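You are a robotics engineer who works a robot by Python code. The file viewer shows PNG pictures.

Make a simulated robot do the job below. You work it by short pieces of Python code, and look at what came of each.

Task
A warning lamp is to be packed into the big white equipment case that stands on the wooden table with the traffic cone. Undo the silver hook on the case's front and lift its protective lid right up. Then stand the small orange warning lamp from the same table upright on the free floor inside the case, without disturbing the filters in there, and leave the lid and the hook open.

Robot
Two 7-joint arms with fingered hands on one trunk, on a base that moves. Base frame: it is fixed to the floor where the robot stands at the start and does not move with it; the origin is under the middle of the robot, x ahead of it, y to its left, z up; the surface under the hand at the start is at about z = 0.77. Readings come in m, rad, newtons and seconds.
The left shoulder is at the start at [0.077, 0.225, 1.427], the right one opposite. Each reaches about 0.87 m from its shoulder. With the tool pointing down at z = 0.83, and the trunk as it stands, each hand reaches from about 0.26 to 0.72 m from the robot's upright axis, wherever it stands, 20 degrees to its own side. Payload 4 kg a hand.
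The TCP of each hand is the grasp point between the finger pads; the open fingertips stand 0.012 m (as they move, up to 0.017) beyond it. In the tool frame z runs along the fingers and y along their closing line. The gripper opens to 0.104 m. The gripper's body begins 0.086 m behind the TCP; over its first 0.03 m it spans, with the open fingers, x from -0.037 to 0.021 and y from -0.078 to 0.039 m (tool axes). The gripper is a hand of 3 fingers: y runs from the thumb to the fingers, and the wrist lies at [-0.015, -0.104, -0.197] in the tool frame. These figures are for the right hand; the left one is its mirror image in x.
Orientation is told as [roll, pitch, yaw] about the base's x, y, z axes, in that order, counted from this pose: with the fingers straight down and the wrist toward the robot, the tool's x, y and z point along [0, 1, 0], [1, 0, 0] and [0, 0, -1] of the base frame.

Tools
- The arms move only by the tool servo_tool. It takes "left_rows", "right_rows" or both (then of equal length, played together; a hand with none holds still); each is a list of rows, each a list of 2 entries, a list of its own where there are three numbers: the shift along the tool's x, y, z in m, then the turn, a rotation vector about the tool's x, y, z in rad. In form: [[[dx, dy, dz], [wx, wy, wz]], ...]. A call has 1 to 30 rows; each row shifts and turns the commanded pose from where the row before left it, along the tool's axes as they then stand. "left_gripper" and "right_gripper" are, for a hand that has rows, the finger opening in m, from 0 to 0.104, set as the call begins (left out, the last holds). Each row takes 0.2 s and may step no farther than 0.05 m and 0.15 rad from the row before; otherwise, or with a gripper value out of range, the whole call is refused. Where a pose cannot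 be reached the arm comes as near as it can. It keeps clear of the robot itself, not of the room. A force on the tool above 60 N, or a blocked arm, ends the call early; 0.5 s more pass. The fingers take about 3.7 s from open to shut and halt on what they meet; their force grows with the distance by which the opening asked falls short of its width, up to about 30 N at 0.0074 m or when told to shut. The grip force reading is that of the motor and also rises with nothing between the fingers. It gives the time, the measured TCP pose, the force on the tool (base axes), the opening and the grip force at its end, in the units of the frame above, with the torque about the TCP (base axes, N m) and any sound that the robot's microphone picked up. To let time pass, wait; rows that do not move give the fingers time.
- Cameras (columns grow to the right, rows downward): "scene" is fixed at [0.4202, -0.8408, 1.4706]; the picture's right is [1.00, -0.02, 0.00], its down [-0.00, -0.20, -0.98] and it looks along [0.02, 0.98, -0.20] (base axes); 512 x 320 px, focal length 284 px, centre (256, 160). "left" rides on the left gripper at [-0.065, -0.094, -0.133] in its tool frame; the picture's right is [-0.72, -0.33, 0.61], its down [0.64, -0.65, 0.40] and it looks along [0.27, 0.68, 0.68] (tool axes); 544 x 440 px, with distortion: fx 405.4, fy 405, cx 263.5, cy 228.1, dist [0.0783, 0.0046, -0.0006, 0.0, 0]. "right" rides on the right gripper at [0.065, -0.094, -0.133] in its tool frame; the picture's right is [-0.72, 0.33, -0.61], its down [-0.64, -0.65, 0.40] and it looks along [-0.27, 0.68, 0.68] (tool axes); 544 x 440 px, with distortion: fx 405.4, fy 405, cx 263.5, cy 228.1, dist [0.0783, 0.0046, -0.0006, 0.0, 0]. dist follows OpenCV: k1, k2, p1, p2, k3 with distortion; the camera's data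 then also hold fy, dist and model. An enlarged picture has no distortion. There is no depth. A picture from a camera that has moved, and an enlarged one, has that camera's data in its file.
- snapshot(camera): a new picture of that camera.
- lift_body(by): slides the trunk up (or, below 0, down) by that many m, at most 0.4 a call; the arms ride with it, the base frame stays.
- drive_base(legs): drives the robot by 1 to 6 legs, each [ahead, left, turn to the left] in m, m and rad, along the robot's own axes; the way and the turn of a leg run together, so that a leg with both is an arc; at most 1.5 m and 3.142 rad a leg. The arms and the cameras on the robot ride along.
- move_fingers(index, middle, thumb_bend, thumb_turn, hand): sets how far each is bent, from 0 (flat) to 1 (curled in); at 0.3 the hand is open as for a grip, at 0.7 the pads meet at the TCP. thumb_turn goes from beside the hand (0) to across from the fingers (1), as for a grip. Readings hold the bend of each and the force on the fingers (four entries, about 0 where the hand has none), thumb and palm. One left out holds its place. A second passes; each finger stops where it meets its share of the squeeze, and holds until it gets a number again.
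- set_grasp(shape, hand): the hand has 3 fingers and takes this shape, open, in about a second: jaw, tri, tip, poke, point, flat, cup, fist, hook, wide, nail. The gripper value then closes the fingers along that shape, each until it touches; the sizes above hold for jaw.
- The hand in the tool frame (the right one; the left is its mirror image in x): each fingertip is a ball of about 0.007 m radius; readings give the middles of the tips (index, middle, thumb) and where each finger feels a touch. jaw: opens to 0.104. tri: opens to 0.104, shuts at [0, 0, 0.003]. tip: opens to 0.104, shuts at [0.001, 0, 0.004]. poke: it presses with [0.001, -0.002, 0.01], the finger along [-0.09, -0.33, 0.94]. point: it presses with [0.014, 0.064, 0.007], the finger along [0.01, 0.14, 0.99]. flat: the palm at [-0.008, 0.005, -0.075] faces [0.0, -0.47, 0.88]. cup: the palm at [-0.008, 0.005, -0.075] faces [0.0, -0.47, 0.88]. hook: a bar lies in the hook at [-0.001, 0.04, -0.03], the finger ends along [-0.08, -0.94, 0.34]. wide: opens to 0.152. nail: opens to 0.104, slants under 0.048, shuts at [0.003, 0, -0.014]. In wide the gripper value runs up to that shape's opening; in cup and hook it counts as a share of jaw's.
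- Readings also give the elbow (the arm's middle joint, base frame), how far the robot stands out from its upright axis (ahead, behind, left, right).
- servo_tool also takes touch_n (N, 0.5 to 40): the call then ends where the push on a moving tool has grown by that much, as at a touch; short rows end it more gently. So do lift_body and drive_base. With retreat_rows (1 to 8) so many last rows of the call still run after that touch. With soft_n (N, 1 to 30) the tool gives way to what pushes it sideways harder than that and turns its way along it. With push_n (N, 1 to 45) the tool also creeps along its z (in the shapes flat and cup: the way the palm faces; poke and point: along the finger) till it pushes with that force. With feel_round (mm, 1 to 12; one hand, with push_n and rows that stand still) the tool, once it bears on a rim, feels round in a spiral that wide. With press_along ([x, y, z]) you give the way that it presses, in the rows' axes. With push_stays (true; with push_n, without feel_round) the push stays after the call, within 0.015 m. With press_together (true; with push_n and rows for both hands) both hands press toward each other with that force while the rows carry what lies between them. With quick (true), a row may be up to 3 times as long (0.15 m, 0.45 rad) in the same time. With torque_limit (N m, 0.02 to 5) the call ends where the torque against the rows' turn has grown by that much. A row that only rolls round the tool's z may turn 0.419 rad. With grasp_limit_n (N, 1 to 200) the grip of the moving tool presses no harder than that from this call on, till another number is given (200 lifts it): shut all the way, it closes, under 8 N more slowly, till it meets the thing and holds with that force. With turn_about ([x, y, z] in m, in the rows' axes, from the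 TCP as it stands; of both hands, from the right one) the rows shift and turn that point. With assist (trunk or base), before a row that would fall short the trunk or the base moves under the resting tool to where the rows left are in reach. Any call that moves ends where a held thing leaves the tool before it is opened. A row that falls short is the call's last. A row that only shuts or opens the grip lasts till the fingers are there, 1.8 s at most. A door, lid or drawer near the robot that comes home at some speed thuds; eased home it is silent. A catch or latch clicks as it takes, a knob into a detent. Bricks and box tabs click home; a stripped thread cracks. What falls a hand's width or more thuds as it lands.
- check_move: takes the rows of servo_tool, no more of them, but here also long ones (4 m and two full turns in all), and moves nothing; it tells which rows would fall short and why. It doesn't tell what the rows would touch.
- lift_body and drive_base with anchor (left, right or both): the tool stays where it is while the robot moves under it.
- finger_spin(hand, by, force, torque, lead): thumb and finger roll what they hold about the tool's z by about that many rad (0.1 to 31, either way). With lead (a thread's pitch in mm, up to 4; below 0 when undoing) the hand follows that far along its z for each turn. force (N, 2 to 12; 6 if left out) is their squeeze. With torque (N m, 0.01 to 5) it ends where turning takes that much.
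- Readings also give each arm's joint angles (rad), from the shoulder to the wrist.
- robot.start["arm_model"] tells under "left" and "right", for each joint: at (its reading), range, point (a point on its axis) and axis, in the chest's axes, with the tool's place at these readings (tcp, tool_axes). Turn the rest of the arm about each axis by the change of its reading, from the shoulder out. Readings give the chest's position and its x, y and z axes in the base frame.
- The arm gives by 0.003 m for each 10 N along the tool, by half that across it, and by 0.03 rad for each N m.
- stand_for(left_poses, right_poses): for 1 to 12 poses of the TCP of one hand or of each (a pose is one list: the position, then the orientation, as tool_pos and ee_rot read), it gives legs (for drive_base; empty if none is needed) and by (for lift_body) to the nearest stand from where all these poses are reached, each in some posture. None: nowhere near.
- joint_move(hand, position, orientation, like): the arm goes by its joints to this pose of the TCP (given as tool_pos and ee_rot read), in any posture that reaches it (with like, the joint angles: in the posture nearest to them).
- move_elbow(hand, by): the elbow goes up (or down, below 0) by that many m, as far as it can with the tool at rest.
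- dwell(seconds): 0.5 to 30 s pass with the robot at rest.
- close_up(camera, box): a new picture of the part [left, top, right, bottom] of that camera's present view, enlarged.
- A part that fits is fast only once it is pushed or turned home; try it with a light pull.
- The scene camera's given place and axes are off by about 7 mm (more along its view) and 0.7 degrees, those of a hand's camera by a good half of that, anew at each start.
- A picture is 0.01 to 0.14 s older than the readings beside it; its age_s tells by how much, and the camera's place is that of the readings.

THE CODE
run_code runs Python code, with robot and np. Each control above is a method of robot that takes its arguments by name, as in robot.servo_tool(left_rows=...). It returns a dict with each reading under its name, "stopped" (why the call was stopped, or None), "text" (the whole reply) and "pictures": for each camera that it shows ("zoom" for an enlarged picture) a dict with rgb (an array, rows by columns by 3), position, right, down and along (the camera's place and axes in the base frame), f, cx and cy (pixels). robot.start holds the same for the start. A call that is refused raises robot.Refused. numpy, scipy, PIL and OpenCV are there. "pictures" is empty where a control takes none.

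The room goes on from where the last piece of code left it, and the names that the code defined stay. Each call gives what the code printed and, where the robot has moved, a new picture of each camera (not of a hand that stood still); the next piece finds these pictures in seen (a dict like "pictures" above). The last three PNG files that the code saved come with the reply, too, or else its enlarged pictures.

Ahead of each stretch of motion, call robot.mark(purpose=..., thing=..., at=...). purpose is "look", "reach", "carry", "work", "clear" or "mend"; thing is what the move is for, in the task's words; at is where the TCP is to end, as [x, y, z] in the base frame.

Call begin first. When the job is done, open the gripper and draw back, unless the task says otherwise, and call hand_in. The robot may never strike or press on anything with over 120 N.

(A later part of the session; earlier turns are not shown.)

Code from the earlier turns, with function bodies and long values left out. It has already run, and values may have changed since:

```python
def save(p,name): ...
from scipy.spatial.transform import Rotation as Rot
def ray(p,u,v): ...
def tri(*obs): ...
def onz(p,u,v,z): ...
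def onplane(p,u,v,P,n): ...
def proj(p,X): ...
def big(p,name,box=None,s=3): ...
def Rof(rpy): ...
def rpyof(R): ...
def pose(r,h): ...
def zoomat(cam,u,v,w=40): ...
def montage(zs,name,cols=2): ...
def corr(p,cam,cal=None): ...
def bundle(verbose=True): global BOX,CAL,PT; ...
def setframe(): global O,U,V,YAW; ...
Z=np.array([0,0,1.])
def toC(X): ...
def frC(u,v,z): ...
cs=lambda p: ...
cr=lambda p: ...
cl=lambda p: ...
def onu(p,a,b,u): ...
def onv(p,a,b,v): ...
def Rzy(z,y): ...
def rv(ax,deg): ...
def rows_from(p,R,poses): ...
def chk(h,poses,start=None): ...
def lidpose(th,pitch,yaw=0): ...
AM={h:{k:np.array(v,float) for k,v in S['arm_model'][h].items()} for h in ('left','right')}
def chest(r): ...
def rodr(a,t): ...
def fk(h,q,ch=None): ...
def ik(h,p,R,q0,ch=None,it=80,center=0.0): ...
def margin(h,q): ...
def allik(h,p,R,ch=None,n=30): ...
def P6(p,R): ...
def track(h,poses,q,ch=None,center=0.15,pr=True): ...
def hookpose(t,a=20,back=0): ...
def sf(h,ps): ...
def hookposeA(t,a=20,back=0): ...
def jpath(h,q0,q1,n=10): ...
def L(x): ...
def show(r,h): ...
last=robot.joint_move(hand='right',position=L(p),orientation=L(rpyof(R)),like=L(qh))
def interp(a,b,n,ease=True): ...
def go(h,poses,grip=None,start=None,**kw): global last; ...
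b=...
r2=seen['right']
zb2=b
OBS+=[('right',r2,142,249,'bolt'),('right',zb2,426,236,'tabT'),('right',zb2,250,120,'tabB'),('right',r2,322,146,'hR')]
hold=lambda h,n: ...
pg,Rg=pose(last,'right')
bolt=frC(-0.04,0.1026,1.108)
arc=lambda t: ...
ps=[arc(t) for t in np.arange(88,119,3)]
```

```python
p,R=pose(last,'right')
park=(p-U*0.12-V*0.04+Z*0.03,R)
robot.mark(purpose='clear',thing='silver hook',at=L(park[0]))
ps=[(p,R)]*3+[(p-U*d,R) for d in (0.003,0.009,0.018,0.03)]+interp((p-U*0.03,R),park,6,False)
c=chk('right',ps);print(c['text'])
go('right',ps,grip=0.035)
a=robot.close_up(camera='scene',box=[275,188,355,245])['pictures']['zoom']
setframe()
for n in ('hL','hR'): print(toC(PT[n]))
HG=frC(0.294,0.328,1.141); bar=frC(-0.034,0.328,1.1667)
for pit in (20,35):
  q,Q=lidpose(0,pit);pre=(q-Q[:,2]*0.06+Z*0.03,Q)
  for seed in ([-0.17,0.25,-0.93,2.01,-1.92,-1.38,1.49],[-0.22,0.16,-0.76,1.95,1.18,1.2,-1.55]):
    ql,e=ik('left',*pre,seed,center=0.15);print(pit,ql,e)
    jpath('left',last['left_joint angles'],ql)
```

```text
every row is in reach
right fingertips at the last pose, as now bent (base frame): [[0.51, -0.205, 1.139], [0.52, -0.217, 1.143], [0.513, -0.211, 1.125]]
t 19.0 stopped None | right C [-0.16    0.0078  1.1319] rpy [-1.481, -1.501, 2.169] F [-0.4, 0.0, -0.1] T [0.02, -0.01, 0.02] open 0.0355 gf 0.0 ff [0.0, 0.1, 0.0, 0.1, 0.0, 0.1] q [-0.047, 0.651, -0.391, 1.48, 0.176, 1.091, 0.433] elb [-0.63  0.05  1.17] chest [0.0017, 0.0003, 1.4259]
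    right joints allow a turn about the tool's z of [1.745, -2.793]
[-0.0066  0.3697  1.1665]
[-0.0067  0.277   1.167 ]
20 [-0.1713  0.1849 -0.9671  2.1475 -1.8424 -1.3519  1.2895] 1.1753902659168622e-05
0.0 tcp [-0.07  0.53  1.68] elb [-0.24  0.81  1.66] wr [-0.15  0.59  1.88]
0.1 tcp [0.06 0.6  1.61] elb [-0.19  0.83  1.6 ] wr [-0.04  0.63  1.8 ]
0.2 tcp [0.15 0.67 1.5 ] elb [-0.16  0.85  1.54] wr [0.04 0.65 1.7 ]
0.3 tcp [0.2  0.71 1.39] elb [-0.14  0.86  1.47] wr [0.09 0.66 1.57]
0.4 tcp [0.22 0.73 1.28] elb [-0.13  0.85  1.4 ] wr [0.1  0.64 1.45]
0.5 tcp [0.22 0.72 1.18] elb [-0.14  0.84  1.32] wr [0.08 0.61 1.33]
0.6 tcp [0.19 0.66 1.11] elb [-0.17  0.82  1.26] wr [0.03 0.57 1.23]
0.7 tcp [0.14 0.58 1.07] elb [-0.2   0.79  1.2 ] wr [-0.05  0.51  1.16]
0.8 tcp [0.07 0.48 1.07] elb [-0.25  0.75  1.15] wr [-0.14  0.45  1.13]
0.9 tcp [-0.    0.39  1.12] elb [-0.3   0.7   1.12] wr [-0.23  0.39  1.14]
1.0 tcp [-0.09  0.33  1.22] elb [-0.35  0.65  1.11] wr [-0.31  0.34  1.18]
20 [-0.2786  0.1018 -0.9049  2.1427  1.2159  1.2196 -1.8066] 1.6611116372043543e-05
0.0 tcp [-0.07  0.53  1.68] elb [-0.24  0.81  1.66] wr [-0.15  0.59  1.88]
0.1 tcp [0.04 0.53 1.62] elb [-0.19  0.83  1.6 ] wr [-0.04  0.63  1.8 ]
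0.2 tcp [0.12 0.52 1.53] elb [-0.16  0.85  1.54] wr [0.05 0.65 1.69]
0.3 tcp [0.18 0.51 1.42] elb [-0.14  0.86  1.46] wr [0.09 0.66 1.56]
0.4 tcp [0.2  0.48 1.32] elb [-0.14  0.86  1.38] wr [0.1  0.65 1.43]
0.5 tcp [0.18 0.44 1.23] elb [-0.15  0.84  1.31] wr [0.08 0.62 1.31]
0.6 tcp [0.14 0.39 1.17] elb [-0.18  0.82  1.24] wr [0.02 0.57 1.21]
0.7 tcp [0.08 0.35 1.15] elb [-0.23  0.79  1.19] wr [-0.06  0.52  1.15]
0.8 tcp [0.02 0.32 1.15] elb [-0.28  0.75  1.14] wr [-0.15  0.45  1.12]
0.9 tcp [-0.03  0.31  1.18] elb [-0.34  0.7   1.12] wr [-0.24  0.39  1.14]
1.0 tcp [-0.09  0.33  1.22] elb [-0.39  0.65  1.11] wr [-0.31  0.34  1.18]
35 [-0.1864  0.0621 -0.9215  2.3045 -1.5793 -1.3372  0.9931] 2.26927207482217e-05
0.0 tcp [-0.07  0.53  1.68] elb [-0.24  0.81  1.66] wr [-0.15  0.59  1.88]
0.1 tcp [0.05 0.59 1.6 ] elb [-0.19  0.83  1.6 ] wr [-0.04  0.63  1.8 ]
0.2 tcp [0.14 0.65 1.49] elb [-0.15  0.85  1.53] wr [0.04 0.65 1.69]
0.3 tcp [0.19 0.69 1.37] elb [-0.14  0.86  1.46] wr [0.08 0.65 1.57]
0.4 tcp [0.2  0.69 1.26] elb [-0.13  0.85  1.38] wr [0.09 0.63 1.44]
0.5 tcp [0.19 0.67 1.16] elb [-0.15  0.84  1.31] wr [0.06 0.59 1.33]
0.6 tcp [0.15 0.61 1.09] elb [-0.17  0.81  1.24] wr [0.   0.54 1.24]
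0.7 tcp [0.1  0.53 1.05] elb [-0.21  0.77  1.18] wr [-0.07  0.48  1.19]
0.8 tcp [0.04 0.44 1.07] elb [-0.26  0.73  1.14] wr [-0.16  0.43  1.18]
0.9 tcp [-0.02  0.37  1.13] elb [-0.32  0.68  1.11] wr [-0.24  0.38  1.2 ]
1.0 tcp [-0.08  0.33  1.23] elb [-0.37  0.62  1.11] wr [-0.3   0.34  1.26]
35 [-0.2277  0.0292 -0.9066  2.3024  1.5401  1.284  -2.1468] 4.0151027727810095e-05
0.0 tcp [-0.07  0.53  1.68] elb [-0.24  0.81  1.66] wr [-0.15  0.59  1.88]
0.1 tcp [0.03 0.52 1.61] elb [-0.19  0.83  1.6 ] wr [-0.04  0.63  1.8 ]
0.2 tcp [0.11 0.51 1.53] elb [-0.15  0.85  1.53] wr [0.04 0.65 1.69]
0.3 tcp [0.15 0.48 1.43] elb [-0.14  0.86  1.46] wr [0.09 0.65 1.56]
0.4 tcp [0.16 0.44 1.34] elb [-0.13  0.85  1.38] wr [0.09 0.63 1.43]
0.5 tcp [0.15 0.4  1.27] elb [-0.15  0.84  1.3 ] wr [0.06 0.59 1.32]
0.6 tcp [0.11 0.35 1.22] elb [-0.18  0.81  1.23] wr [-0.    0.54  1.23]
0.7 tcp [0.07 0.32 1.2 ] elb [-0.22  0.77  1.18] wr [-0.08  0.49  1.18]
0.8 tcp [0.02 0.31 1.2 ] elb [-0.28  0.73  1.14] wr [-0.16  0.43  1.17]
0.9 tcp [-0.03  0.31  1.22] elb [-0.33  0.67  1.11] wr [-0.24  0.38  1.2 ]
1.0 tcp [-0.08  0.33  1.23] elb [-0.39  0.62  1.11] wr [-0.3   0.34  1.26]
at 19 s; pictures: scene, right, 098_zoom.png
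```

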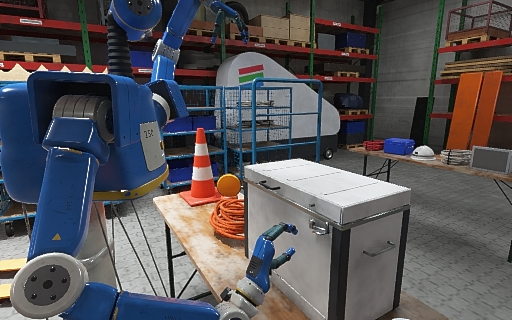

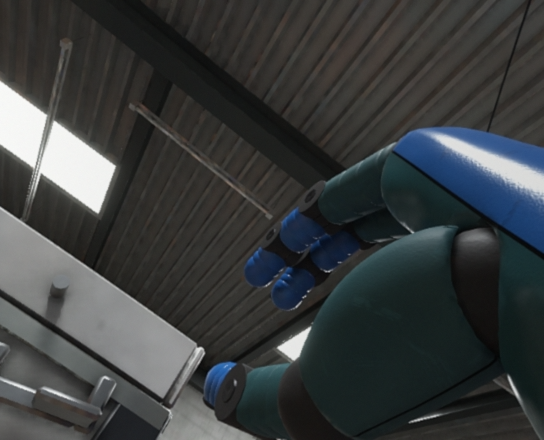

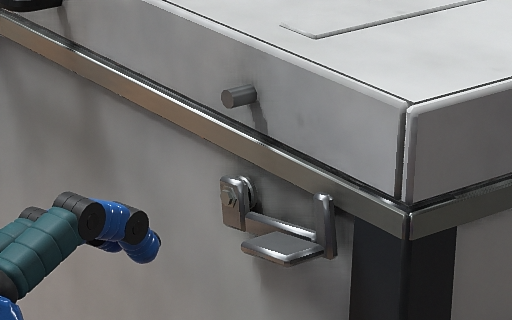

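```python
My=np.diag([1,-1,1.]);Mx=np.diag([-1,1,1.])
mir=lambda x:(My@x[0],My@x[1]@Mx)
for p0,yw in ((20,0),(30,0),(20,-12),(30,-12),(20,-20)):
    q,Q=lidpose(0,p0,yw)
    ps=[(q-Q[:,2]*0.045,Q)]+[lidpose(t,p0+(58-p0)*t/105,yw) for t in (0,15,30,45,60,75,90,100,110)]
    print(p0,yw,chk('right',[mir(x) for x in ps])['text'].split('\n')[0])
    track('left',ps,[-0.17,0.19,-0.81,2.12,-1.59,-1.28,1.29])
```

```text
20 0 every row is in reach
   [-0.17  0.2  -0.93  2.05 -1.84 -1.36  1.41] m 0.46 e 0.0 elb [-0.34  0.66  1.11] wr [-0.29  0.34  1.15]
   [-0.11  0.23 -0.84  1.98 -1.76 -1.32  1.47] m 0.53 e 0.0 elb [-0.32  0.66  1.11] wr [-0.25  0.34  1.13]
   [-0.06  0.14 -0.75  2.23 -1.54 -1.23  1.09] m 0.28 e 0.0 elb [-0.32  0.62  1.11] wr [-0.23  0.34  1.24]
   [ 0.14  0.03 -0.58  2.34 -1.24 -1.29  0.71] m 0.17 e 0.0 elb [-0.27  0.56  1.11] wr [-0.2   0.34  1.34]
   [ 0.44  0.   -0.33  2.3  -0.94 -1.42  0.46] m 0.21 e 0.0 elb [-0.2   0.5   1.15] wr [-0.14  0.34  1.42]
   [ 0.71  0.04 -0.08  2.12 -0.72 -1.49  0.35] m 0.39 e 0.0 elb [-0.13  0.47  1.2 ] wr [-0.06  0.34  1.49]
   [ 0.91  0.11  0.1   1.84 -0.57 -1.45  0.32] m 0.52 e 0.0 elb [-0.09  0.46  1.26] wr [0.03 0.34 1.53]
   [ 1.08  0.21  0.21  1.46 -0.47 -1.34  0.34] m 0.61 e 0.0 elb [-0.05  0.46  1.31] wr [0.12 0.34 1.56]
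   [ 1.2   0.28  0.24  1.15 -0.42 -1.22  0.38] m 0.68 e 0.0 elb [-0.03  0.46  1.35] wr [0.18 0.34 1.56]
   [ 1.36  0.36  0.26  0.72 -0.41 -1.03  0.44] m 0.68 e 0.0 elb [-0.02  0.46  1.42] wr [0.24 0.34 1.55]
30 0 every row is in reach
   [-0.19  0.15 -0.9   2.17 -1.66 -1.32  1.23] m 0.35 e 0.0 elb [-0.36  0.65  1.11] wr [-0.29  0.34  1.19]
   [-0.14  0.17 -0.81  2.09 -1.59 -1.28  1.3 ] m 0.43 e 0.0 elb [-0.34  0.65  1.11] wr [-0.25  0.34  1.17]
   [-0.05  0.07 -0.72  2.29 -1.39 -1.28  0.92] m 0.22 e 0.0 elb [-0.32  0.6   1.11] wr [-0.23  0.34  1.27]
   [ 0.2  -0.02 -0.54  2.37 -1.13 -1.4   0.58] m 0.15 e 0.0 elb [-0.27  0.54  1.12] wr [-0.19  0.34  1.36]
   [ 0.5  -0.04 -0.28  2.3  -0.89 -1.52  0.38] m 0.22 e 0.0 elb [-0.19  0.48  1.16] wr [-0.13  0.34  1.44]
   [ 0.76  0.01 -0.04  2.1  -0.7  -1.55  0.3 ] m 0.41 e 0.0 elb [-0.13  0.46  1.21] wr [-0.06  0.34  1.5 ]
   [ 0.94  0.09  0.13  1.81 -0.57 -1.49  0.29] m 0.49 e 0.0 elb [-0.09  0.45  1.26] wr [0.03 0.34 1.54]
   [ 1.1   0.19  0.23  1.45 -0.48 -1.35  0.32] m 0.6 e 0.0 elb [-0.05  0.45  1.32] wr [0.12 0.34 1.56]
   [ 1.21  0.27  0.27  1.15 -0.44 -1.22  0.36] m 0.67 e 0.0 elb [-0.03  0.46  1.36] wr [0.18 0.34 1.56]
   [ 1.36  0.35  0.28  0.73 -0.43 -1.02  0.43] m 0.7 e 0.0 elb [-0.02  0.46  1.41] wr [0.24 0.34 1.55]
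20 -12 every row is in reach
   [-0.2   0.38 -0.93  2.16 -1.76 -1.24  1.57] m 0.36 e 0.0 elb [-0.33  0.71  1.12] wr [-0.28  0.39  1.15]
   [-0.12  0.38 -0.85  2.06 -1.69 -1.21  1.63] m 0.45 e 0.0 elb [-0.3   0.7   1.12] wr [-0.24  0.38  1.13]
   [-0.1   0.28 -0.73  2.32 -1.41 -1.11  1.23] m 0.19 e 0.0 elb [-0.3   0.67  1.11] wr [-0.23  0.38  1.24]
   [ 0.09  0.15 -0.53  2.44 -1.02 -1.18  0.8 ] m 0.08 e 0.0 elb [-0.27  0.6   1.11] wr [-0.19  0.38  1.33]
   [ 0.39  0.1  -0.27  2.39 -0.69 -1.36  0.55] m 0.12 e 0.0 elb [-0.19  0.54  1.14] wr [-0.13  0.38  1.42]
   [ 0.65  0.14 -0.04  2.2  -0.46 -1.45  0.45] m 0.31 e 0.0 elb [-0.12  0.51  1.19] wr [-0.06  0.38  1.48]
   [ 0.85  0.22  0.11  1.91 -0.3  -1.42  0.43] m 0.59 e 0.0 elb [-0.08  0.49  1.25] wr [0.03 0.38 1.53]
   [ 1.01  0.3   0.19  1.54 -0.2  -1.3   0.42] m 0.7 e 0.0 elb [-0.04  0.49  1.3 ] wr [0.12 0.38 1.55]
   [ 1.12  0.36  0.22  1.24 -0.15 -1.18  0.42] m 0.77 e 0.0 elb [-0.03  0.49  1.34] wr [0.19 0.38 1.56]
   [ 1.27  0.42  0.23  0.84 -0.12 -1.    0.42] m 0.81 e 0.0 elb [-0.01  0.49  1.39] wr [0.25 0.38 1.55]
30 -12 every row is in reach
   [-0.24  0.31 -0.88  2.28 -1.56 -1.18  1.39] m 0.24 e 0.0 elb [-0.35  0.7   1.12] wr [-0.28  0.39  1.19]
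   [-0.17  0.32 -0.8   2.17 -1.5  -1.15  1.46] m 0.34 e 0.0 elb [-0.32  0.69  1.12] wr [-0.25  0.38  1.17]
   [-0.1   0.2  -0.69  2.38 -1.22 -1.15  1.05] m 0.13 e 0.0 elb [-0.32  0.65  1.11] wr [-0.23  0.38  1.27]
   [ 0.14  0.08 -0.49  2.46 -0.9  -1.3   0.68] m 0.05 e 0.0 elb [-0.26  0.58  1.11] wr [-0.19  0.38  1.36]
   [ 0.45  0.05 -0.22  2.39 -0.64 -1.47  0.48] m 0.13 e 0.0 elb [-0.18  0.52  1.15] wr [-0.13  0.38  1.44]
   [ 0.7   0.1   0.    2.18 -0.44 -1.52  0.41] m 0.33 e 0.0 elb [-0.12  0.49  1.2 ] wr [-0.05  0.38  1.5 ]
   [ 0.88  0.19  0.15  1.89 -0.3  -1.46  0.39] m 0.54 e 0.0 elb [-0.08  0.48  1.25] wr [0.04 0.38 1.54]
   [ 1.03  0.28  0.22  1.52 -0.21 -1.32  0.4 ] m 0.69 e 0.0 elb [-0.04  0.49  1.3 ] wr [0.13 0.38 1.56]
   [ 1.13  0.35  0.24  1.23 -0.16 -1.18  0.4 ] m 0.75 e 0.0 elb [-0.03  0.49  1.34] wr [0.19 0.38 1.56]
   [ 1.27  0.41  0.25  0.85 -0.14 -0.99  0.41] m 0.81 e 0.0 elb [-0.01  0.49  1.39] wr [0.25 0.38 1.55]
20 -20 right hand would fall short: row 9 (row 9: joint 5, 7 at its end (1 is at the shoulder); short by 0.047 m and 0.07 rad; another posture of the arm reaches the last pose; with assist the robot looks for a place from which the rows are in reach)
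   [-0.21  0.5  -0.92  2.2  -1.73 -1.17  1.71] m 0.31 e 0.0 elb [-0.31  0.74  1.14] wr [-0.27  0.42  1.14]
   [-0.12  0.48 -0.86  2.1  -1.66 -1.14  1.75] m 0.41 e 0.0 elb [-0.28  0.73  1.13] wr [-0.23  0.41  1.13]
   [-0.1   0.4  -0.71  2.36 -1.32 -1.04  1.35] m 0.15 e 0.0 elb [-0.29  0.7   1.12] wr [-0.22  0.41  1.23]
   [ 0.07  0.28 -0.5   2.48 -0.88 -1.12  0.92] m 0.03 e 0.0 elb [-0.25  0.64  1.12] wr [-0.18  0.41  1.33]
   [ 0.36  0.23 -0.24  2.43 -0.51 -1.31  0.68] m 0.08 e 0.0 elb [-0.17  0.58  1.14] wr [-0.12  0.41  1.41]
   [ 0.61  0.27 -0.03  2.23 -0.26 -1.4   0.59] m 0.28 e 0.0 elb [-0.11  0.55  1.19] wr [-0.05  0.41  1.48]
   [ 0.8   0.34  0.09  1.94 -0.1  -1.37  0.56] m 0.58 e 0.0 elb [-0.06  0.54  1.25] wr [0.04 0.41 1.52]
   [ 0.96  0.42  0.14  1.57  0.01 -1.25  0.53] m 0.76 e 0.0 elb [-0.03  0.53  1.3 ] wr [0.13 0.41 1.54]
   [ 1.07  0.46  0.15  1.27  0.07 -1.13  0.5 ] m 0.86 e 0.0 elb [-0.02  0.53  1.33] wr [0.19 0.41 1.55]
   [ 1.22  0.5   0.15  0.89  0.12 -0.96  0.45] m 0.85 e 0.0 elb [-0.01  0.52  1.38] wr [0.25 0.41 1.54]
at 19 s; pictures: scene
```

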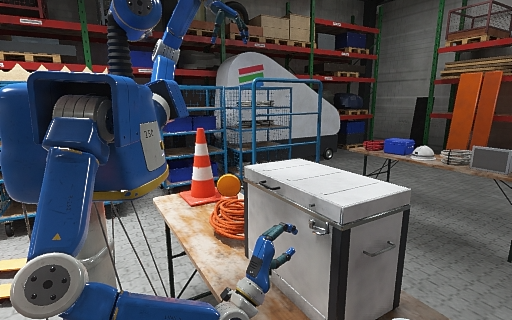

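```python
def boxdist(X,lo=(-0.04,-0.01,0.7),hi=(0.30,0.58,1.192)):
    c=toC(X);d=np.maximum(np.maximum(np.array(lo)-c,c-np.array(hi)),0);return np.linalg.norm(d)
def spheres(h,q,ch=None):
    x,R,pts,_=fk(h,q,ch);sx=1 if h=='right' else -1
    out=[(x+R@np.array(a),r) for a,r in (((0,0.06,0),0.015),((0,-0.06,0),0.015),((0,-0.01,-0.09),0.06),((sx*0.065,-0.094,-0.133),0.035),((0,-0.06,-0.14),0.05))]
    for s in np.linspace(0,1,5): out.append((pts[3]*(1-s)+pts[5]*s,0.075-0.025*s))
    return out
q0=np.array(last['left_joint angles']);p0=fk('left',q0)[0]
res=[]
for br,seed in (('neg',[0.3,0.2,-0.5,2.3,-1.0,-1.3,0.6]),('pos',[0.3,0.2,-0.5,2.3,2.0,1.3,-2.4])):
  for u in (-0.06,-0.02,0.02):
    for v in (0.33,0.42,0.5):
      for z in (1.30,1.36,1.42):
        for pit in (20,35,50):
            pv=frC(u,v,z);Rv=rv(V,pit)@Rzy(U,Z)
            q,e=ik('left',pv,Rv,seed,it=40,center=0.15)
            if e>1e-3 or margin('left',q)<0.06: continue
            cl_=9;dev=0
            for s in np.linspace(0,1,13):
                qq=q0*(1-s)+q*s
                cl_=min(cl_,min(boxdist(a)-r for a,r in spheres('left',qq)))
                x=fk('left',qq)[0];d=(pv-p0);t=np.clip((x-p0)@d/(d@d),0,1);dev=max(dev,np.linalg.norm(x-p0-t*d))
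            res.append((br,u,v,z,pit,round(cl_,3),round(dev,3),round(margin('left',q),2),q.round(2)))
for br in ('neg','pos'):
    for r in sorted([r for r in res if r[0]==br],key=lambda r:-r[5])[:12]: print(r)
```

```text
('neg', 0.02, 0.33, 1.42, 20, np.float64(0.02), np.float64(0.344), np.float64(0.11), array([ 0.34,  0.08, -0.58,  2.41, -1.25, -1.32,  0.58]))
('neg', 0.02, 0.33, 1.36, 50, np.float64(0.007), np.float64(0.31), np.float64(0.11), array([ 0.43, -0.15, -0.41,  2.4 , -1.01, -1.68,  0.31]))
('neg', 0.02, 0.33, 1.42, 35, np.float64(0.007), np.float64(0.322), np.float64(0.09), array([ 0.48, -0.08, -0.47,  2.42, -1.1 , -1.55,  0.34]))
('neg', 0.02, 0.33, 1.36, 35, np.float64(-0.001), np.float64(0.331), np.float64(0.11), array([ 0.28, -0.01, -0.55,  2.4 , -1.14, -1.45,  0.52]))
('neg', -0.02, 0.33, 1.42, 50, np.float64(-0.006), np.float64(0.33), np.float64(0.08), array([ 0.62, -0.28, -0.43,  2.43, -1.17, -1.83,  0.11]))
('neg', -0.02, 0.33, 1.3, 50, np.float64(-0.015), np.float64(0.342), np.float64(0.08), array([ 0.16, -0.13, -0.62,  2.43, -1.14, -1.59,  0.47]))
('neg', -0.02, 0.33, 1.36, 20, np.float64(-0.015), np.float64(0.386), np.float64(0.12), array([ 0.12,  0.09, -0.75,  2.4 , -1.47, -1.28,  0.77]))
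('neg', -0.02, 0.33, 1.36, 35, np.float64(-0.015), np.float64(0.358), np.float64(0.06), array([ 0.22, -0.06, -0.68,  2.45, -1.27, -1.47,  0.5 ]))
('neg', 0.02, 0.33, 1.3, 35, np.float64(-0.015), np.float64(0.345), np.float64(0.17), array([ 0.12,  0.06, -0.61,  2.35, -1.2 , -1.35,  0.73]))
('neg', 0.02, 0.33, 1.3, 50, np.float64(-0.015), np.float64(0.317), np.float64(0.14), array([ 0.24, -0.07, -0.49,  2.38, -1.01, -1.57,  0.49]))
('neg', 0.02, 0.33, 1.36, 20, np.float64(-0.015), np.float64(0.36), np.float64(0.16), array([ 0.18,  0.13, -0.64,  2.35, -1.36, -1.25,  0.8 ]))
('neg', 0.02, 0.33, 1.42, 50, np.float64(-0.017), np.float64(0.306), np.float64(0.13), array([ 0.65, -0.21, -0.3 ,  2.38, -1.03, -1.79,  0.15]))
('pos', -0.02, 0.33, 1.3, 50, np.float64(0.026), np.float64(0.202), np.float64(0.08), array([ 0.22, -0.06, -0.64,  2.43,  2.03,  1.67, -2.63]))
('pos', -0.02, 0.33, 1.36, 20, np.float64(0.023), np.float64(0.184), np.float64(0.12), array([ 0.13,  0.1 , -0.76,  2.4 ,  1.67,  1.29, -2.37]))
('pos', -0.02, 0.33, 1.3, 35, np.float64(0.022), np.float64(0.189), np.float64(0.12), array([ 0.08,  0.05, -0.74,  2.39,  1.83,  1.42, -2.42]))
('pos', 0.02, 0.33, 1.3, 50, np.float64(0.021), np.float64(0.2), np.float64(0.13), array([ 0.29,  0.02, -0.52,  2.38,  2.17,  1.65, -2.6 ]))
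('pos', 0.02, 0.33, 1.36, 35, np.float64(0.021), np.float64(0.171), np.float64(0.11), array([ 0.33,  0.08, -0.58,  2.41,  2.03,  1.54, -2.57]))
('pos', 0.02, 0.33, 1.42, 20, np.float64(0.018), np.float64(0.147), np.float64(0.1), array([ 0.39,  0.15, -0.61,  2.41,  1.92,  1.41, -2.53]))
('pos', 0.02, 0.33, 1.36, 20, np.float64(0.014), np.float64(0.161), np.float64(0.16), array([ 0.2 ,  0.16, -0.65,  2.35,  1.79,  1.28, -2.34]))
('pos', -0.06, 0.33, 1.36, 20, np.float64(0.013), np.float64(0.216), np.float64(0.09), array([ 0.04,  0.03, -0.88,  2.43,  1.53,  1.28, -2.39]))
('pos', 0.02, 0.33, 1.3, 35, np.float64(0.013), np.float64(0.174), np.float64(0.17), array([ 0.16,  0.11, -0.63,  2.35,  1.96,  1.41, -2.39]))
('pos', 0.02, 0.33, 1.36, 50, np.float64(0.008), np.float64(0.206), np.float64(0.11), array([ 0.48, -0.04, -0.44,  2.4 ,  2.19,  1.79, -2.76]))
('pos', -0.06, 0.33, 1.3, 35, np.float64(0.007), np.float64(0.213), np.float64(0.09), array([-0.01, -0.01, -0.87,  2.42,  1.68,  1.41, -2.43]))
('pos', 0.02, 0.33, 1.42, 35, np.float64(0.002), np.float64(0.178), np.float64(0.09), array([ 0.54,  0.05, -0.51,  2.43,  2.1 ,  1.68, -2.74]))
at 19 s; pictures: none, as the robot has not moved
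```

```python
def bez(P,s):
    P=[np.array(p,float) for p in P]
    while len(P)>1: P=[a*(1-s)+b*s for a,b in zip(P[:-1],P[1:])]
    return P[0]
def Rc(pit,yaw=0,roll=0): return rv(Z,yaw)@rv(U,roll)@rv(V,pit)@Rzy(U,Z)
pl,Rl=pose(last,'left')
q,Q=lidpose(0,20);pre=(q-Q[:,2]*0.045,Q);print(toC(pre[0]))
arcps=[lidpose(t,20+38*t/105) for t in (0,15,30,45,60,75,90,100,110)]
for (vu,vv,vz,vp,vy,vr) in [(0.25,0.5,1.55,50,0,0),(0.25,0.4,1.55,70,0,0),(0.25,0.4,1.5,70,30,0),(0.25,0.4,1.5,30,0,0),(0.25,0.4,1.5,70,0,30),(0.25,0.4,1.5,70,0,-30),(0.3,0.6,1.4,90,0,0),(0.3,0.6,1.4,90,-30,0)]:
    ps=[]
    for s in np.arange(1,19)/18:
        o=bez([(90,-29.5,0),(vp,vy,vr),(vp,vy,vr),(20,0,0),(20,0,0)],s)
        ps.append((bez([pl,frC(vu,vv,vz),frC(0.05,0.33,1.38),frC(-0.085,0.328,1.27),pre[0]],s),Rc(*o)))
    qs=track('left',ps,last['left_joint angles'],center=0.03,pr=False)
    print((vu,vv,vz,vp,vy,vr),chk('left',ps+arcps)['text'].split('\n')[0][:200]);print('    ',qs[4].round(2),qs[8].round(2),qs[-1].round(2),round(min(margin('left',q) for q in qs),2))
```

```text
[-0.0716  0.328   1.1804]
(0.25, 0.5, 1.55, 50, 0, 0) left hand would fall short: row 10, 11, 12, 13, 14, 15, 16, 17, 18, 19, 20, 21, 22, 23, 24, 25, 26, 27 (row 10: joint 1, 2 at its end (1 is at the shoulder); short by 0.026 m and 0.052 rad; another po
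     [ 0.06  2.25  0.47  2.24  1.22 -1.18  1.49] [-0.86  2.57  1.04  2.45  0.65 -1.76  2.22] [-1.15  2.57  0.91  2.42  0.54 -2.01  3.  ] 0.0
(0.25, 0.4, 1.55, 70, 0, 0) left hand would fall short: row 10, 11, 12, 13, 14, 15, 16, 17, 18, 19, 20, 21, 22, 23, 24, 25, 26, 27 (row 10: joint 1, 2 at its end (1 is at the shoulder); short by 0.024 m and 0.052 rad; another po
     [-0.18  2.44  0.67  1.98  1.57 -1.14  1.34] [-0.8   2.57  1.1   2.32  0.92 -1.57  2.1 ] [-1.15  2.57  0.91  2.42  0.54 -2.01  3.  ] 0.0
(0.25, 0.4, 1.5, 70, 30, 0) left hand would fall short: row 7, 8, 9, 10, 11, 12, 13, 14, 15, 16, 17, 18, 19, 20, 21, 22, 23, 24, 25, 26, 27 (row 7: joint 2 at its end (1 is at the shoulder); short by 0.01 m and 0.017 rad; anothe
     [-0.38  2.57  0.83  1.93  1.53 -1.42  1.67] [-1.14  2.57  1.42  2.15  0.98 -2.01  2.18] [-1.15  2.57  0.91  2.42  0.54 -2.01  3.  ] 0.0
(0.25, 0.4, 1.5, 30, 0, 0) left hand would fall short: row 8, 9, 10, 11, 12, 13, 14, 15, 16, 17, 18, 19, 20, 21, 22, 23, 24, 25, 26, 27 (row 8: joint 1, 2 at its end (1 is at the shoulder); short by 0.003 m and 0.0 rad; another
     [-0.17  2.41  0.56  2.36  0.84 -1.24  1.92] [-1.15  2.57  1.16  2.4   0.3  -2.01  2.21] [-1.15  2.57  0.91  2.42  0.54 -2.01  3.  ] 0.0
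(0.25, 0.4, 1.5, 70, 0, 30) left hand would fall short: row 8, 9, 10, 11, 12, 13, 14, 15, 16, 17, 18, 19, 20, 21, 22, 23, 24, 25, 26, 27 (row 8: joint 1, 2 at its end (1 is at the shoulder); short by 0.013 m and 0.035 rad; anoth
     [-0.36  2.56  0.82  1.96  1.48 -1.33  1.22] [-1.07  2.57  1.34  2.24  0.87 -1.8   1.75] [-1.15  2.57  0.91  2.42  0.54 -2.01  3.  ] 0.0
(0.25, 0.4, 1.5, 70, 0, -30) left hand would fall short: row 10, 11, 12, 13, 14, 15, 16, 17, 18, 19, 20, 21, 22, 23, 24, 25, 26, 27 (row 10: joint 1, 2 at its end (1 is at the shoulder); short by 0.006 m and 0.017 rad; another po
     [-0.05  2.25  0.5   2.12  1.47 -0.95  1.59] [-0.67  2.56  0.89  2.42  0.8  -1.42  2.52] [-1.15  2.57  0.91  2.42  0.54 -2.01  3.  ] 0.0
(0.3, 0.6, 1.4, 90, 0, 0) left hand would fall short: row 11, 12, 13, 14, 15, 16, 17, 18, 19, 20, 21, 22, 23, 24, 25, 26, 27 (row 11: joint 1, 2 at its end (1 is at the shoulder); short by 0.017 m and 0.052 rad; another postur
     [-0.09  2.24  0.44  1.97  1.68 -1.15  1.07] [-0.5   2.52  0.7   2.34  1.08 -1.22  2.04] [-1.15  2.57  0.91  2.42  0.54 -2.01  3.  ] 0.0
(0.3, 0.6, 1.4, 90, -30, 0) left hand would fall short: row 11, 12, 13, 14, 15, 16, 17, 18, 19, 20, 21, 22, 23, 24, 25, 26, 27 (row 11: joint 1, 4 at its end (1 is at the shoulder); short by 0.021 m and 0.07 rad; another posture
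     [-0.06  2.1   0.42  1.93  1.79 -1.06  0.63] [-0.35  2.31  0.51  2.4   0.91 -0.93  1.78] [-1.15  2.57  0.91  2.42  0.54 -2.01  3.  ] 0.0
at 19 s; pictures: scene
```

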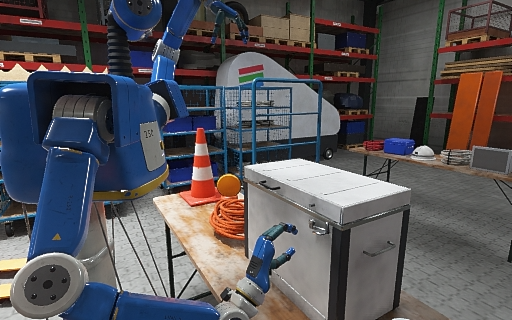

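```python
from scipy.optimize import minimize
qpre,_=ik('left',*pre,[-0.17,0.2,-0.93,2.05,-1.84,-1.36,1.41])
lo,hi=AM['left']['range'].T
def evalvia(q):
    pv,Rv,_,_=fk('left',q);dev=0;cl_=9;zmin=9;ln=0;xp=p0
    for s in np.linspace(0,1,11)[1:]:
        qq=q0*(1-s)+q*s;x=fk('left',qq)[0];d=pv-p0;t=np.clip((x-p0)@d/(d@d),0,1);dev=max(dev,np.linalg.norm(x-p0-t*d));zmin=min(zmin,x[2]);ln+=np.linalg.norm(x-xp);xp=x
        cl_=min(cl_,min(boxdist(a)-r for a,r in spheres('left',qq)))
    return dev,cl_,min(pv[2],p0[2])-zmin,ln,np.linalg.norm(pv-pre[0]),Rot.from_matrix(Rv.T@pre[1]).magnitude()
def cost(q):
    dev,c,sink,ln,d2,a2=evalvia(q)
    return ln+d2+0.15*a2+0.06*np.linalg.norm(q-qpre)+20*max(0,dev-0.17)+20*max(0,0.10-c)+20*max(0,sink-0.02)
for seed in ([0.8,0.8,-0.5,2.2,0.2,-1.4,0.6],[0.6,0.4,-0.6,2.3,-0.6,-1.0,0.6],[0.3,1.0,-0.4,2.3,0.,-1.0,0.6]):
    r=minimize(cost,seed,method='Nelder-Mead',bounds=list(zip(lo+0.15,hi-0.15)),options=dict(maxfev=700))
    f=fk('left',r.x);print(r.x.round(2),round(r.fun,3),np.round(evalvia(r.x),3),'tcp',toC(f[0]).round(2),'z',(np.array([U,V,Z])@f[1][:,2]).round(2),'y',(np.array([U,V,Z])@f[1][:,1]).round(2),'elb',toC(f[2][3]).round(2))
```

```text
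[-0.71  2.42  0.72  2.36  0.15 -1.72  2.15] 0.98 [0.104 0.221 0.    0.378 0.389 0.   ] tcp [0.13 0.44 1.49] z [ 0.94  0.   -0.34] y [0.34 0.   0.94] elb [-0.12  0.73  1.63]
[ 0.32  0.89  0.47  2.36  0.07 -1.22  0.59] 1.001 [0.021 0.134 0.004 0.318 0.52  0.026] tcp [0.18 0.59 1.56] z [ 0.93 -0.02 -0.36] y [ 0.36 -0.    0.93] elb [-0.11  0.77  1.26]
[ 0.26  0.97  0.41  2.36  0.   -1.2   0.73] 1.002 [0.026 0.153 0.006 0.334 0.514 0.   ] tcp [0.18 0.58 1.55] z [ 0.94 -0.   -0.34] y [0.34 0.   0.94] elb [-0.12  0.79  1.27]
at 19 s; pictures: none, as the robot has not moved
```

```python
def downpath(pv,Rv,n=20):
    s=np.arange(1,n+1)/n;s=0.5*s+0.5*(3*s*s-2*s**3);w=Rot.from_matrix(Rv.T@pre[1]).as_rotvec()
    return [(bez([pv,frC(0.04,0.33,1.40),frC(-0.085,0.31,1.28),pre[0]],t),Rv@Rot.from_rotvec(w*t).as_matrix()) for t in s]
cands=[]
for (u,v,z,pit) in [(0.18,0.5,1.55,20),(0.15,0.45,1.52,20),(0.12,0.42,1.52,20),(0.12,0.40,1.48,20),(0.15,0.42,1.52,30),(0.10,0.38,1.52,15),(0.08,0.35,1.5,10)]:
  for seed in ([0.32,0.89,0.47,2.36,0.07,-1.22,0.59],[0.3,1.1,0.1,2.36,-0.2,-1.3,1.1]):
    pv=frC(u,v,z);Rv=Rc(pit);q,e=ik('left',pv,Rv,seed)
    ps=downpath(pv,Rv);qs=track('left',ps,q,center=0.02,pr=False)
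    cands.append((pv,Rv,q))
    print(len(cands)-1,(u,v,z,pit),q.round(2),np.round(evalvia(q)[:3],3),'->',qs[-1].round(2),round(min(margin('left',q) for q in qs),2),round(min(min(boxdist(a)-r for a,r in spheres('left',qq)[2:]) for qq in qs),3))
```

```text
0 (0.18, 0.5, 1.55, 20) [ 0.52  0.85  0.12  2.34 -0.22 -1.34  0.69] [0.104 0.083 0.023] -> [-0.1   0.25 -0.98  2.05 -1.79 -1.44  1.39] 0.02 0.021
1 (0.18, 0.5, 1.55, 20) [ 0.5   1.16 -0.    2.34 -0.15 -1.4   1.01] [0.112 0.167 0.016] -> [-0.07  0.27 -1.    2.05 -1.76 -1.48  1.38] 0.01 0.02
2 (0.15, 0.45, 1.52, 20) [ 0.56  0.76 -0.09  2.4  -0.42 -1.45  0.73] [0.16  0.048 0.037] -> [-0.1   0.25 -0.98  2.05 -1.79 -1.44  1.39] 0.04 0.009
3 (0.15, 0.45, 1.52, 20) [ 0.62  1.06 -0.24  2.4  -0.32 -1.56  1.02] [0.169 0.131 0.025] -> [-0.08  0.27 -1.    2.05 -1.77 -1.47  1.38] 0.04 0.009
4 (0.12, 0.42, 1.52, 20) [ 0.65  0.74 -0.23  2.43 -0.5  -1.59  0.73] [0.198 0.034 0.048] -> [-0.1   0.26 -0.98  2.05 -1.78 -1.44  1.39] 0.05 -0.008
5 (0.12, 0.42, 1.52, 20) [ 0.75  1.   -0.39  2.44 -0.38 -1.71  0.98] [0.203 0.116 0.034] -> [-0.08  0.27 -1.    2.05 -1.77 -1.47  1.38] 0.04 -0.003
6 (0.12, 0.4, 1.48, 20) [ 0.57  0.65 -0.31  2.41 -0.66 -1.52  0.77] [0.225 0.012 0.051] -> [-0.11  0.25 -0.98  2.05 -1.79 -1.44  1.39] 0.08 -0.001
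7 (0.12, 0.4, 1.48, 20) [ 0.69  0.92 -0.48  2.41 -0.54 -1.69  1.01] [0.23  0.084 0.034] -> [-0.08  0.27 -0.99  2.05 -1.77 -1.46  1.38] 0.08 0.001
8 (0.15, 0.42, 1.52, 30) [ 0.76  0.79 -0.18  2.33 -0.27 -1.7   0.74] [0.186 0.056 0.034] -> [-0.09  0.27 -0.99  2.05 -1.77 -1.46  1.38] 0.06 -0.019
9 (0.15, 0.42, 1.52, 30) [ 0.83  1.01 -0.32  2.33 -0.14 -1.74  0.96] [0.186 0.126 0.026] -> [-0.06  0.28 -1.01  2.05 -1.76 -1.49  1.38] 0.05 -0.014
10 (0.1, 0.38, 1.52, 15) [ 0.7   0.65 -0.39  2.4  -0.71 -1.58  0.74] [0.251 0.005 0.065] -> [-0.1   0.25 -0.98  2.05 -1.78 -1.44  1.39] 0.09 -0.019
11 (0.1, 0.38, 1.52, 15) [ 0.83  0.9  -0.56  2.41 -0.59 -1.75  0.96] [0.252 0.084 0.049] -> [-0.08  0.27 -0.99  2.05 -1.77 -1.47  1.38] 0.08 -0.01
12 (0.08, 0.35, 1.5, 10) [ 0.65  0.55 -0.51  2.37 -0.95 -1.5   0.78] [ 0.298 -0.021  0.08 ] -> [-0.11  0.25 -0.97  2.05 -1.79 -1.43  1.39] 0.14 -0.022
13 (0.08, 0.35, 1.5, 10) [ 0.82  0.8  -0.7   2.38 -0.83 -1.74  0.97] [0.296 0.05  0.057] -> [-0.09  0.27 -0.99  2.05 -1.77 -1.46  1.38] 0.13 -0.012
at 19 s; pictures: none, as the robot has not moved
```

```python
def casedist(X): return min(boxdist(X,(-0.008,-0.008,0.7),(0.296,0.546,1.192)),boxdist(X,(-0.04,0.272,1.16),(0,0.375,1.173)))
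def downpath(pv,Rv,c1,c2,n=20):
    s=np.arange(1,n+1)/n;s=0.5*s+0.5*(3*s*s-2*s**3);w=Rot.from_matrix(Rv.T@pre[1]).as_rotvec()
    return [(bez([pv,frC(*c1),frC(*c2),pre[0]],t),Rv@Rot.from_rotvec(w*t).as_matrix()) for t in s]
for i in (1,3,5,9):
  for c1,c2 in [((0.04,0.33,1.40),(-0.085,0.31,1.28)),((0.04,0.30,1.47),(-0.085,0.29,1.30)),((0.02,0.28,1.50),(-0.09,0.28,1.32))]:
    pv,Rv,q=cands[i]
    for cen in (0.0,0.02,0.1):
        ps=downpath(pv,Rv,c1,c2);qs=track('left',ps,q,center=cen,pr=False)
        d=np.array([[casedist(a)-r for a,r in spheres('left',qq)] for qq in qs])
        print(i,c1,cen,'m',round(min(margin('left',q) for q in qs),2),d.min(0).round(3))
```

```text
1 (0.04, 0.33, 1.4) 0.0 m 0.0 [0.047 0.031 0.063 0.139 0.134 0.043 0.053 0.099 0.14  0.183]
1 (0.04, 0.33, 1.4) 0.02 m 0.01 [0.047 0.031 0.063 0.139 0.134 0.065 0.06  0.099 0.146 0.183]
1 (0.04, 0.33, 1.4) 0.1 m 0.02 [0.047 0.031 0.063 0.139 0.134 0.067 0.061 0.1   0.15  0.183]
1 (0.04, 0.3, 1.47) 0.0 m 0.0 [0.047 0.035 0.063 0.152 0.134 0.012 0.052 0.107 0.147 0.199]
1 (0.04, 0.3, 1.47) 0.02 m 0.04 [0.047 0.035 0.063 0.152 0.134 0.023 0.053 0.108 0.154 0.199]
1 (0.04, 0.3, 1.47) 0.1 m 0.05 [0.047 0.035 0.063 0.152 0.134 0.033 0.054 0.109 0.164 0.199]
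1 (0.02, 0.28, 1.5) 0.0 m 0.0 [0.047 0.039 0.063 0.155 0.134 0.001 0.057 0.115 0.157 0.203]
1 (0.02, 0.28, 1.5) 0.02 m 0.04 [0.047 0.039 0.063 0.155 0.134 0.006 0.057 0.118 0.167 0.203]
1 (0.02, 0.28, 1.5) 0.1 m 0.05 [0.047 0.039 0.063 0.155 0.134 0.016 0.055 0.119 0.178 0.203]
3 (0.04, 0.33, 1.4) 0.0 m 0.0 [0.047 0.032 0.063 0.14  0.134 0.035 0.05  0.098 0.139 0.184]
3 (0.04, 0.33, 1.4) 0.02 m 0.04 [0.047 0.032 0.063 0.14  0.134 0.056 0.056 0.099 0.145 0.184]
3 (0.04, 0.33, 1.4) 0.1 m 0.05 [0.047 0.032 0.063 0.14  0.134 0.054 0.054 0.099 0.152 0.184]
3 (0.04, 0.3, 1.47) 0.0 m 0.0 [0.047 0.035 0.063 0.153 0.134 0.008 0.052 0.108 0.147 0.2  ]
3 (0.04, 0.3, 1.47) 0.02 m 0.06 [0.047 0.035 0.063 0.153 0.134 0.018 0.052 0.109 0.155 0.2  ]
3 (0.04, 0.3, 1.47) 0.1 m 0.07 [0.047 0.035 0.063 0.153 0.134 0.026 0.051 0.109 0.164 0.2  ]
3 (0.02, 0.28, 1.5) 0.0 m 0.0 [0.047 0.039 0.063 0.155 0.134 0.    0.058 0.115 0.157 0.203]
3 (0.02, 0.28, 1.5) 0.02 m 0.07 [0.047 0.039 0.063 0.155 0.134 0.004 0.057 0.119 0.168 0.203]
3 (0.02, 0.28, 1.5) 0.1 m 0.08 [0.047 0.039 0.063 0.155 0.134 0.014 0.053 0.116 0.179 0.203]
5 (0.04, 0.33, 1.4) 0.0 m 0.0 [0.047 0.032 0.063 0.142 0.134 0.026 0.049 0.1   0.14  0.187]
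5 (0.04, 0.33, 1.4) 0.02 m 0.04 [0.047 0.032 0.063 0.142 0.134 0.041 0.053 0.102 0.147 0.187]
5 (0.04, 0.33, 1.4) 0.1 m 0.05 [0.047 0.032 0.063 0.142 0.134 0.034 0.052 0.105 0.156 0.187]
5 (0.04, 0.3, 1.47) 0.0 m 0.0 [0.047 0.035 0.063 0.153 0.134 0.006 0.053 0.109 0.148 0.2  ]
5 (0.04, 0.3, 1.47) 0.02 m 0.07 [0.047 0.035 0.063 0.153 0.134 0.012 0.054 0.112 0.158 0.2  ]
5 (0.04, 0.3, 1.47) 0.1 m 0.07 [0.047 0.035 0.063 0.153 0.134 0.016 0.054 0.114 0.169 0.2  ]
5 (0.02, 0.28, 1.5) 0.0 m 0.0 [0.047 0.039 0.063 0.155 0.134 0.    0.059 0.115 0.158 0.203]
5 (0.02, 0.28, 1.5) 0.02 m 0.07 [0.047 0.039 0.063 0.155 0.134 0.002 0.06  0.123 0.171 0.203]
5 (0.02, 0.28, 1.5) 0.1 m 0.07 [0.047 0.039 0.063 0.155 0.134 0.008 0.057 0.122 0.183 0.203]
9 (0.04, 0.33, 1.4) 0.0 m 0.0 [0.047 0.034 0.063 0.148 0.134 0.024 0.051 0.105 0.146 0.195]
9 (0.04, 0.33, 1.4) 0.02 m 0.05 [0.047 0.034 0.063 0.148 0.134 0.028 0.052 0.107 0.152 0.195]
9 (0.04, 0.33, 1.4) 0.1 m 0.07 [0.047 0.034 0.063 0.148 0.134 0.016 0.052 0.111 0.164 0.195]
9 (0.04, 0.3, 1.47) 0.0 m 0.0 [0.047 0.036 0.063 0.155 0.134 0.004 0.057 0.115 0.154 0.203]
9 (0.04, 0.3, 1.47) 0.02 m 0.07 [0.047 0.036 0.063 0.155 0.134 0.004 0.057 0.118 0.163 0.203]
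9 (0.04, 0.3, 1.47) 0.1 m 0.1 [0.047 0.036 0.063 0.155 0.134 0.002 0.06  0.124 0.177 0.203]
9 (0.02, 0.28, 1.5) 0.0 m 0.0 [0.047 0.04  0.063 0.155 0.134 0.    0.064 0.119 0.162 0.203]
9 (0.02, 0.28, 1.5) 0.02 m 0.03 [0.047 0.04  0.063 0.155 0.134 0.001 0.065 0.126 0.176 0.203]
9 (0.02, 0.28, 1.5) 0.1 m 0.12 [ 0.047  0.04   0.063  0.155  0.134 -0.     0.066  0.134  0.191  0.203]
at 19 s; pictures: none, as the robot has not moved
```

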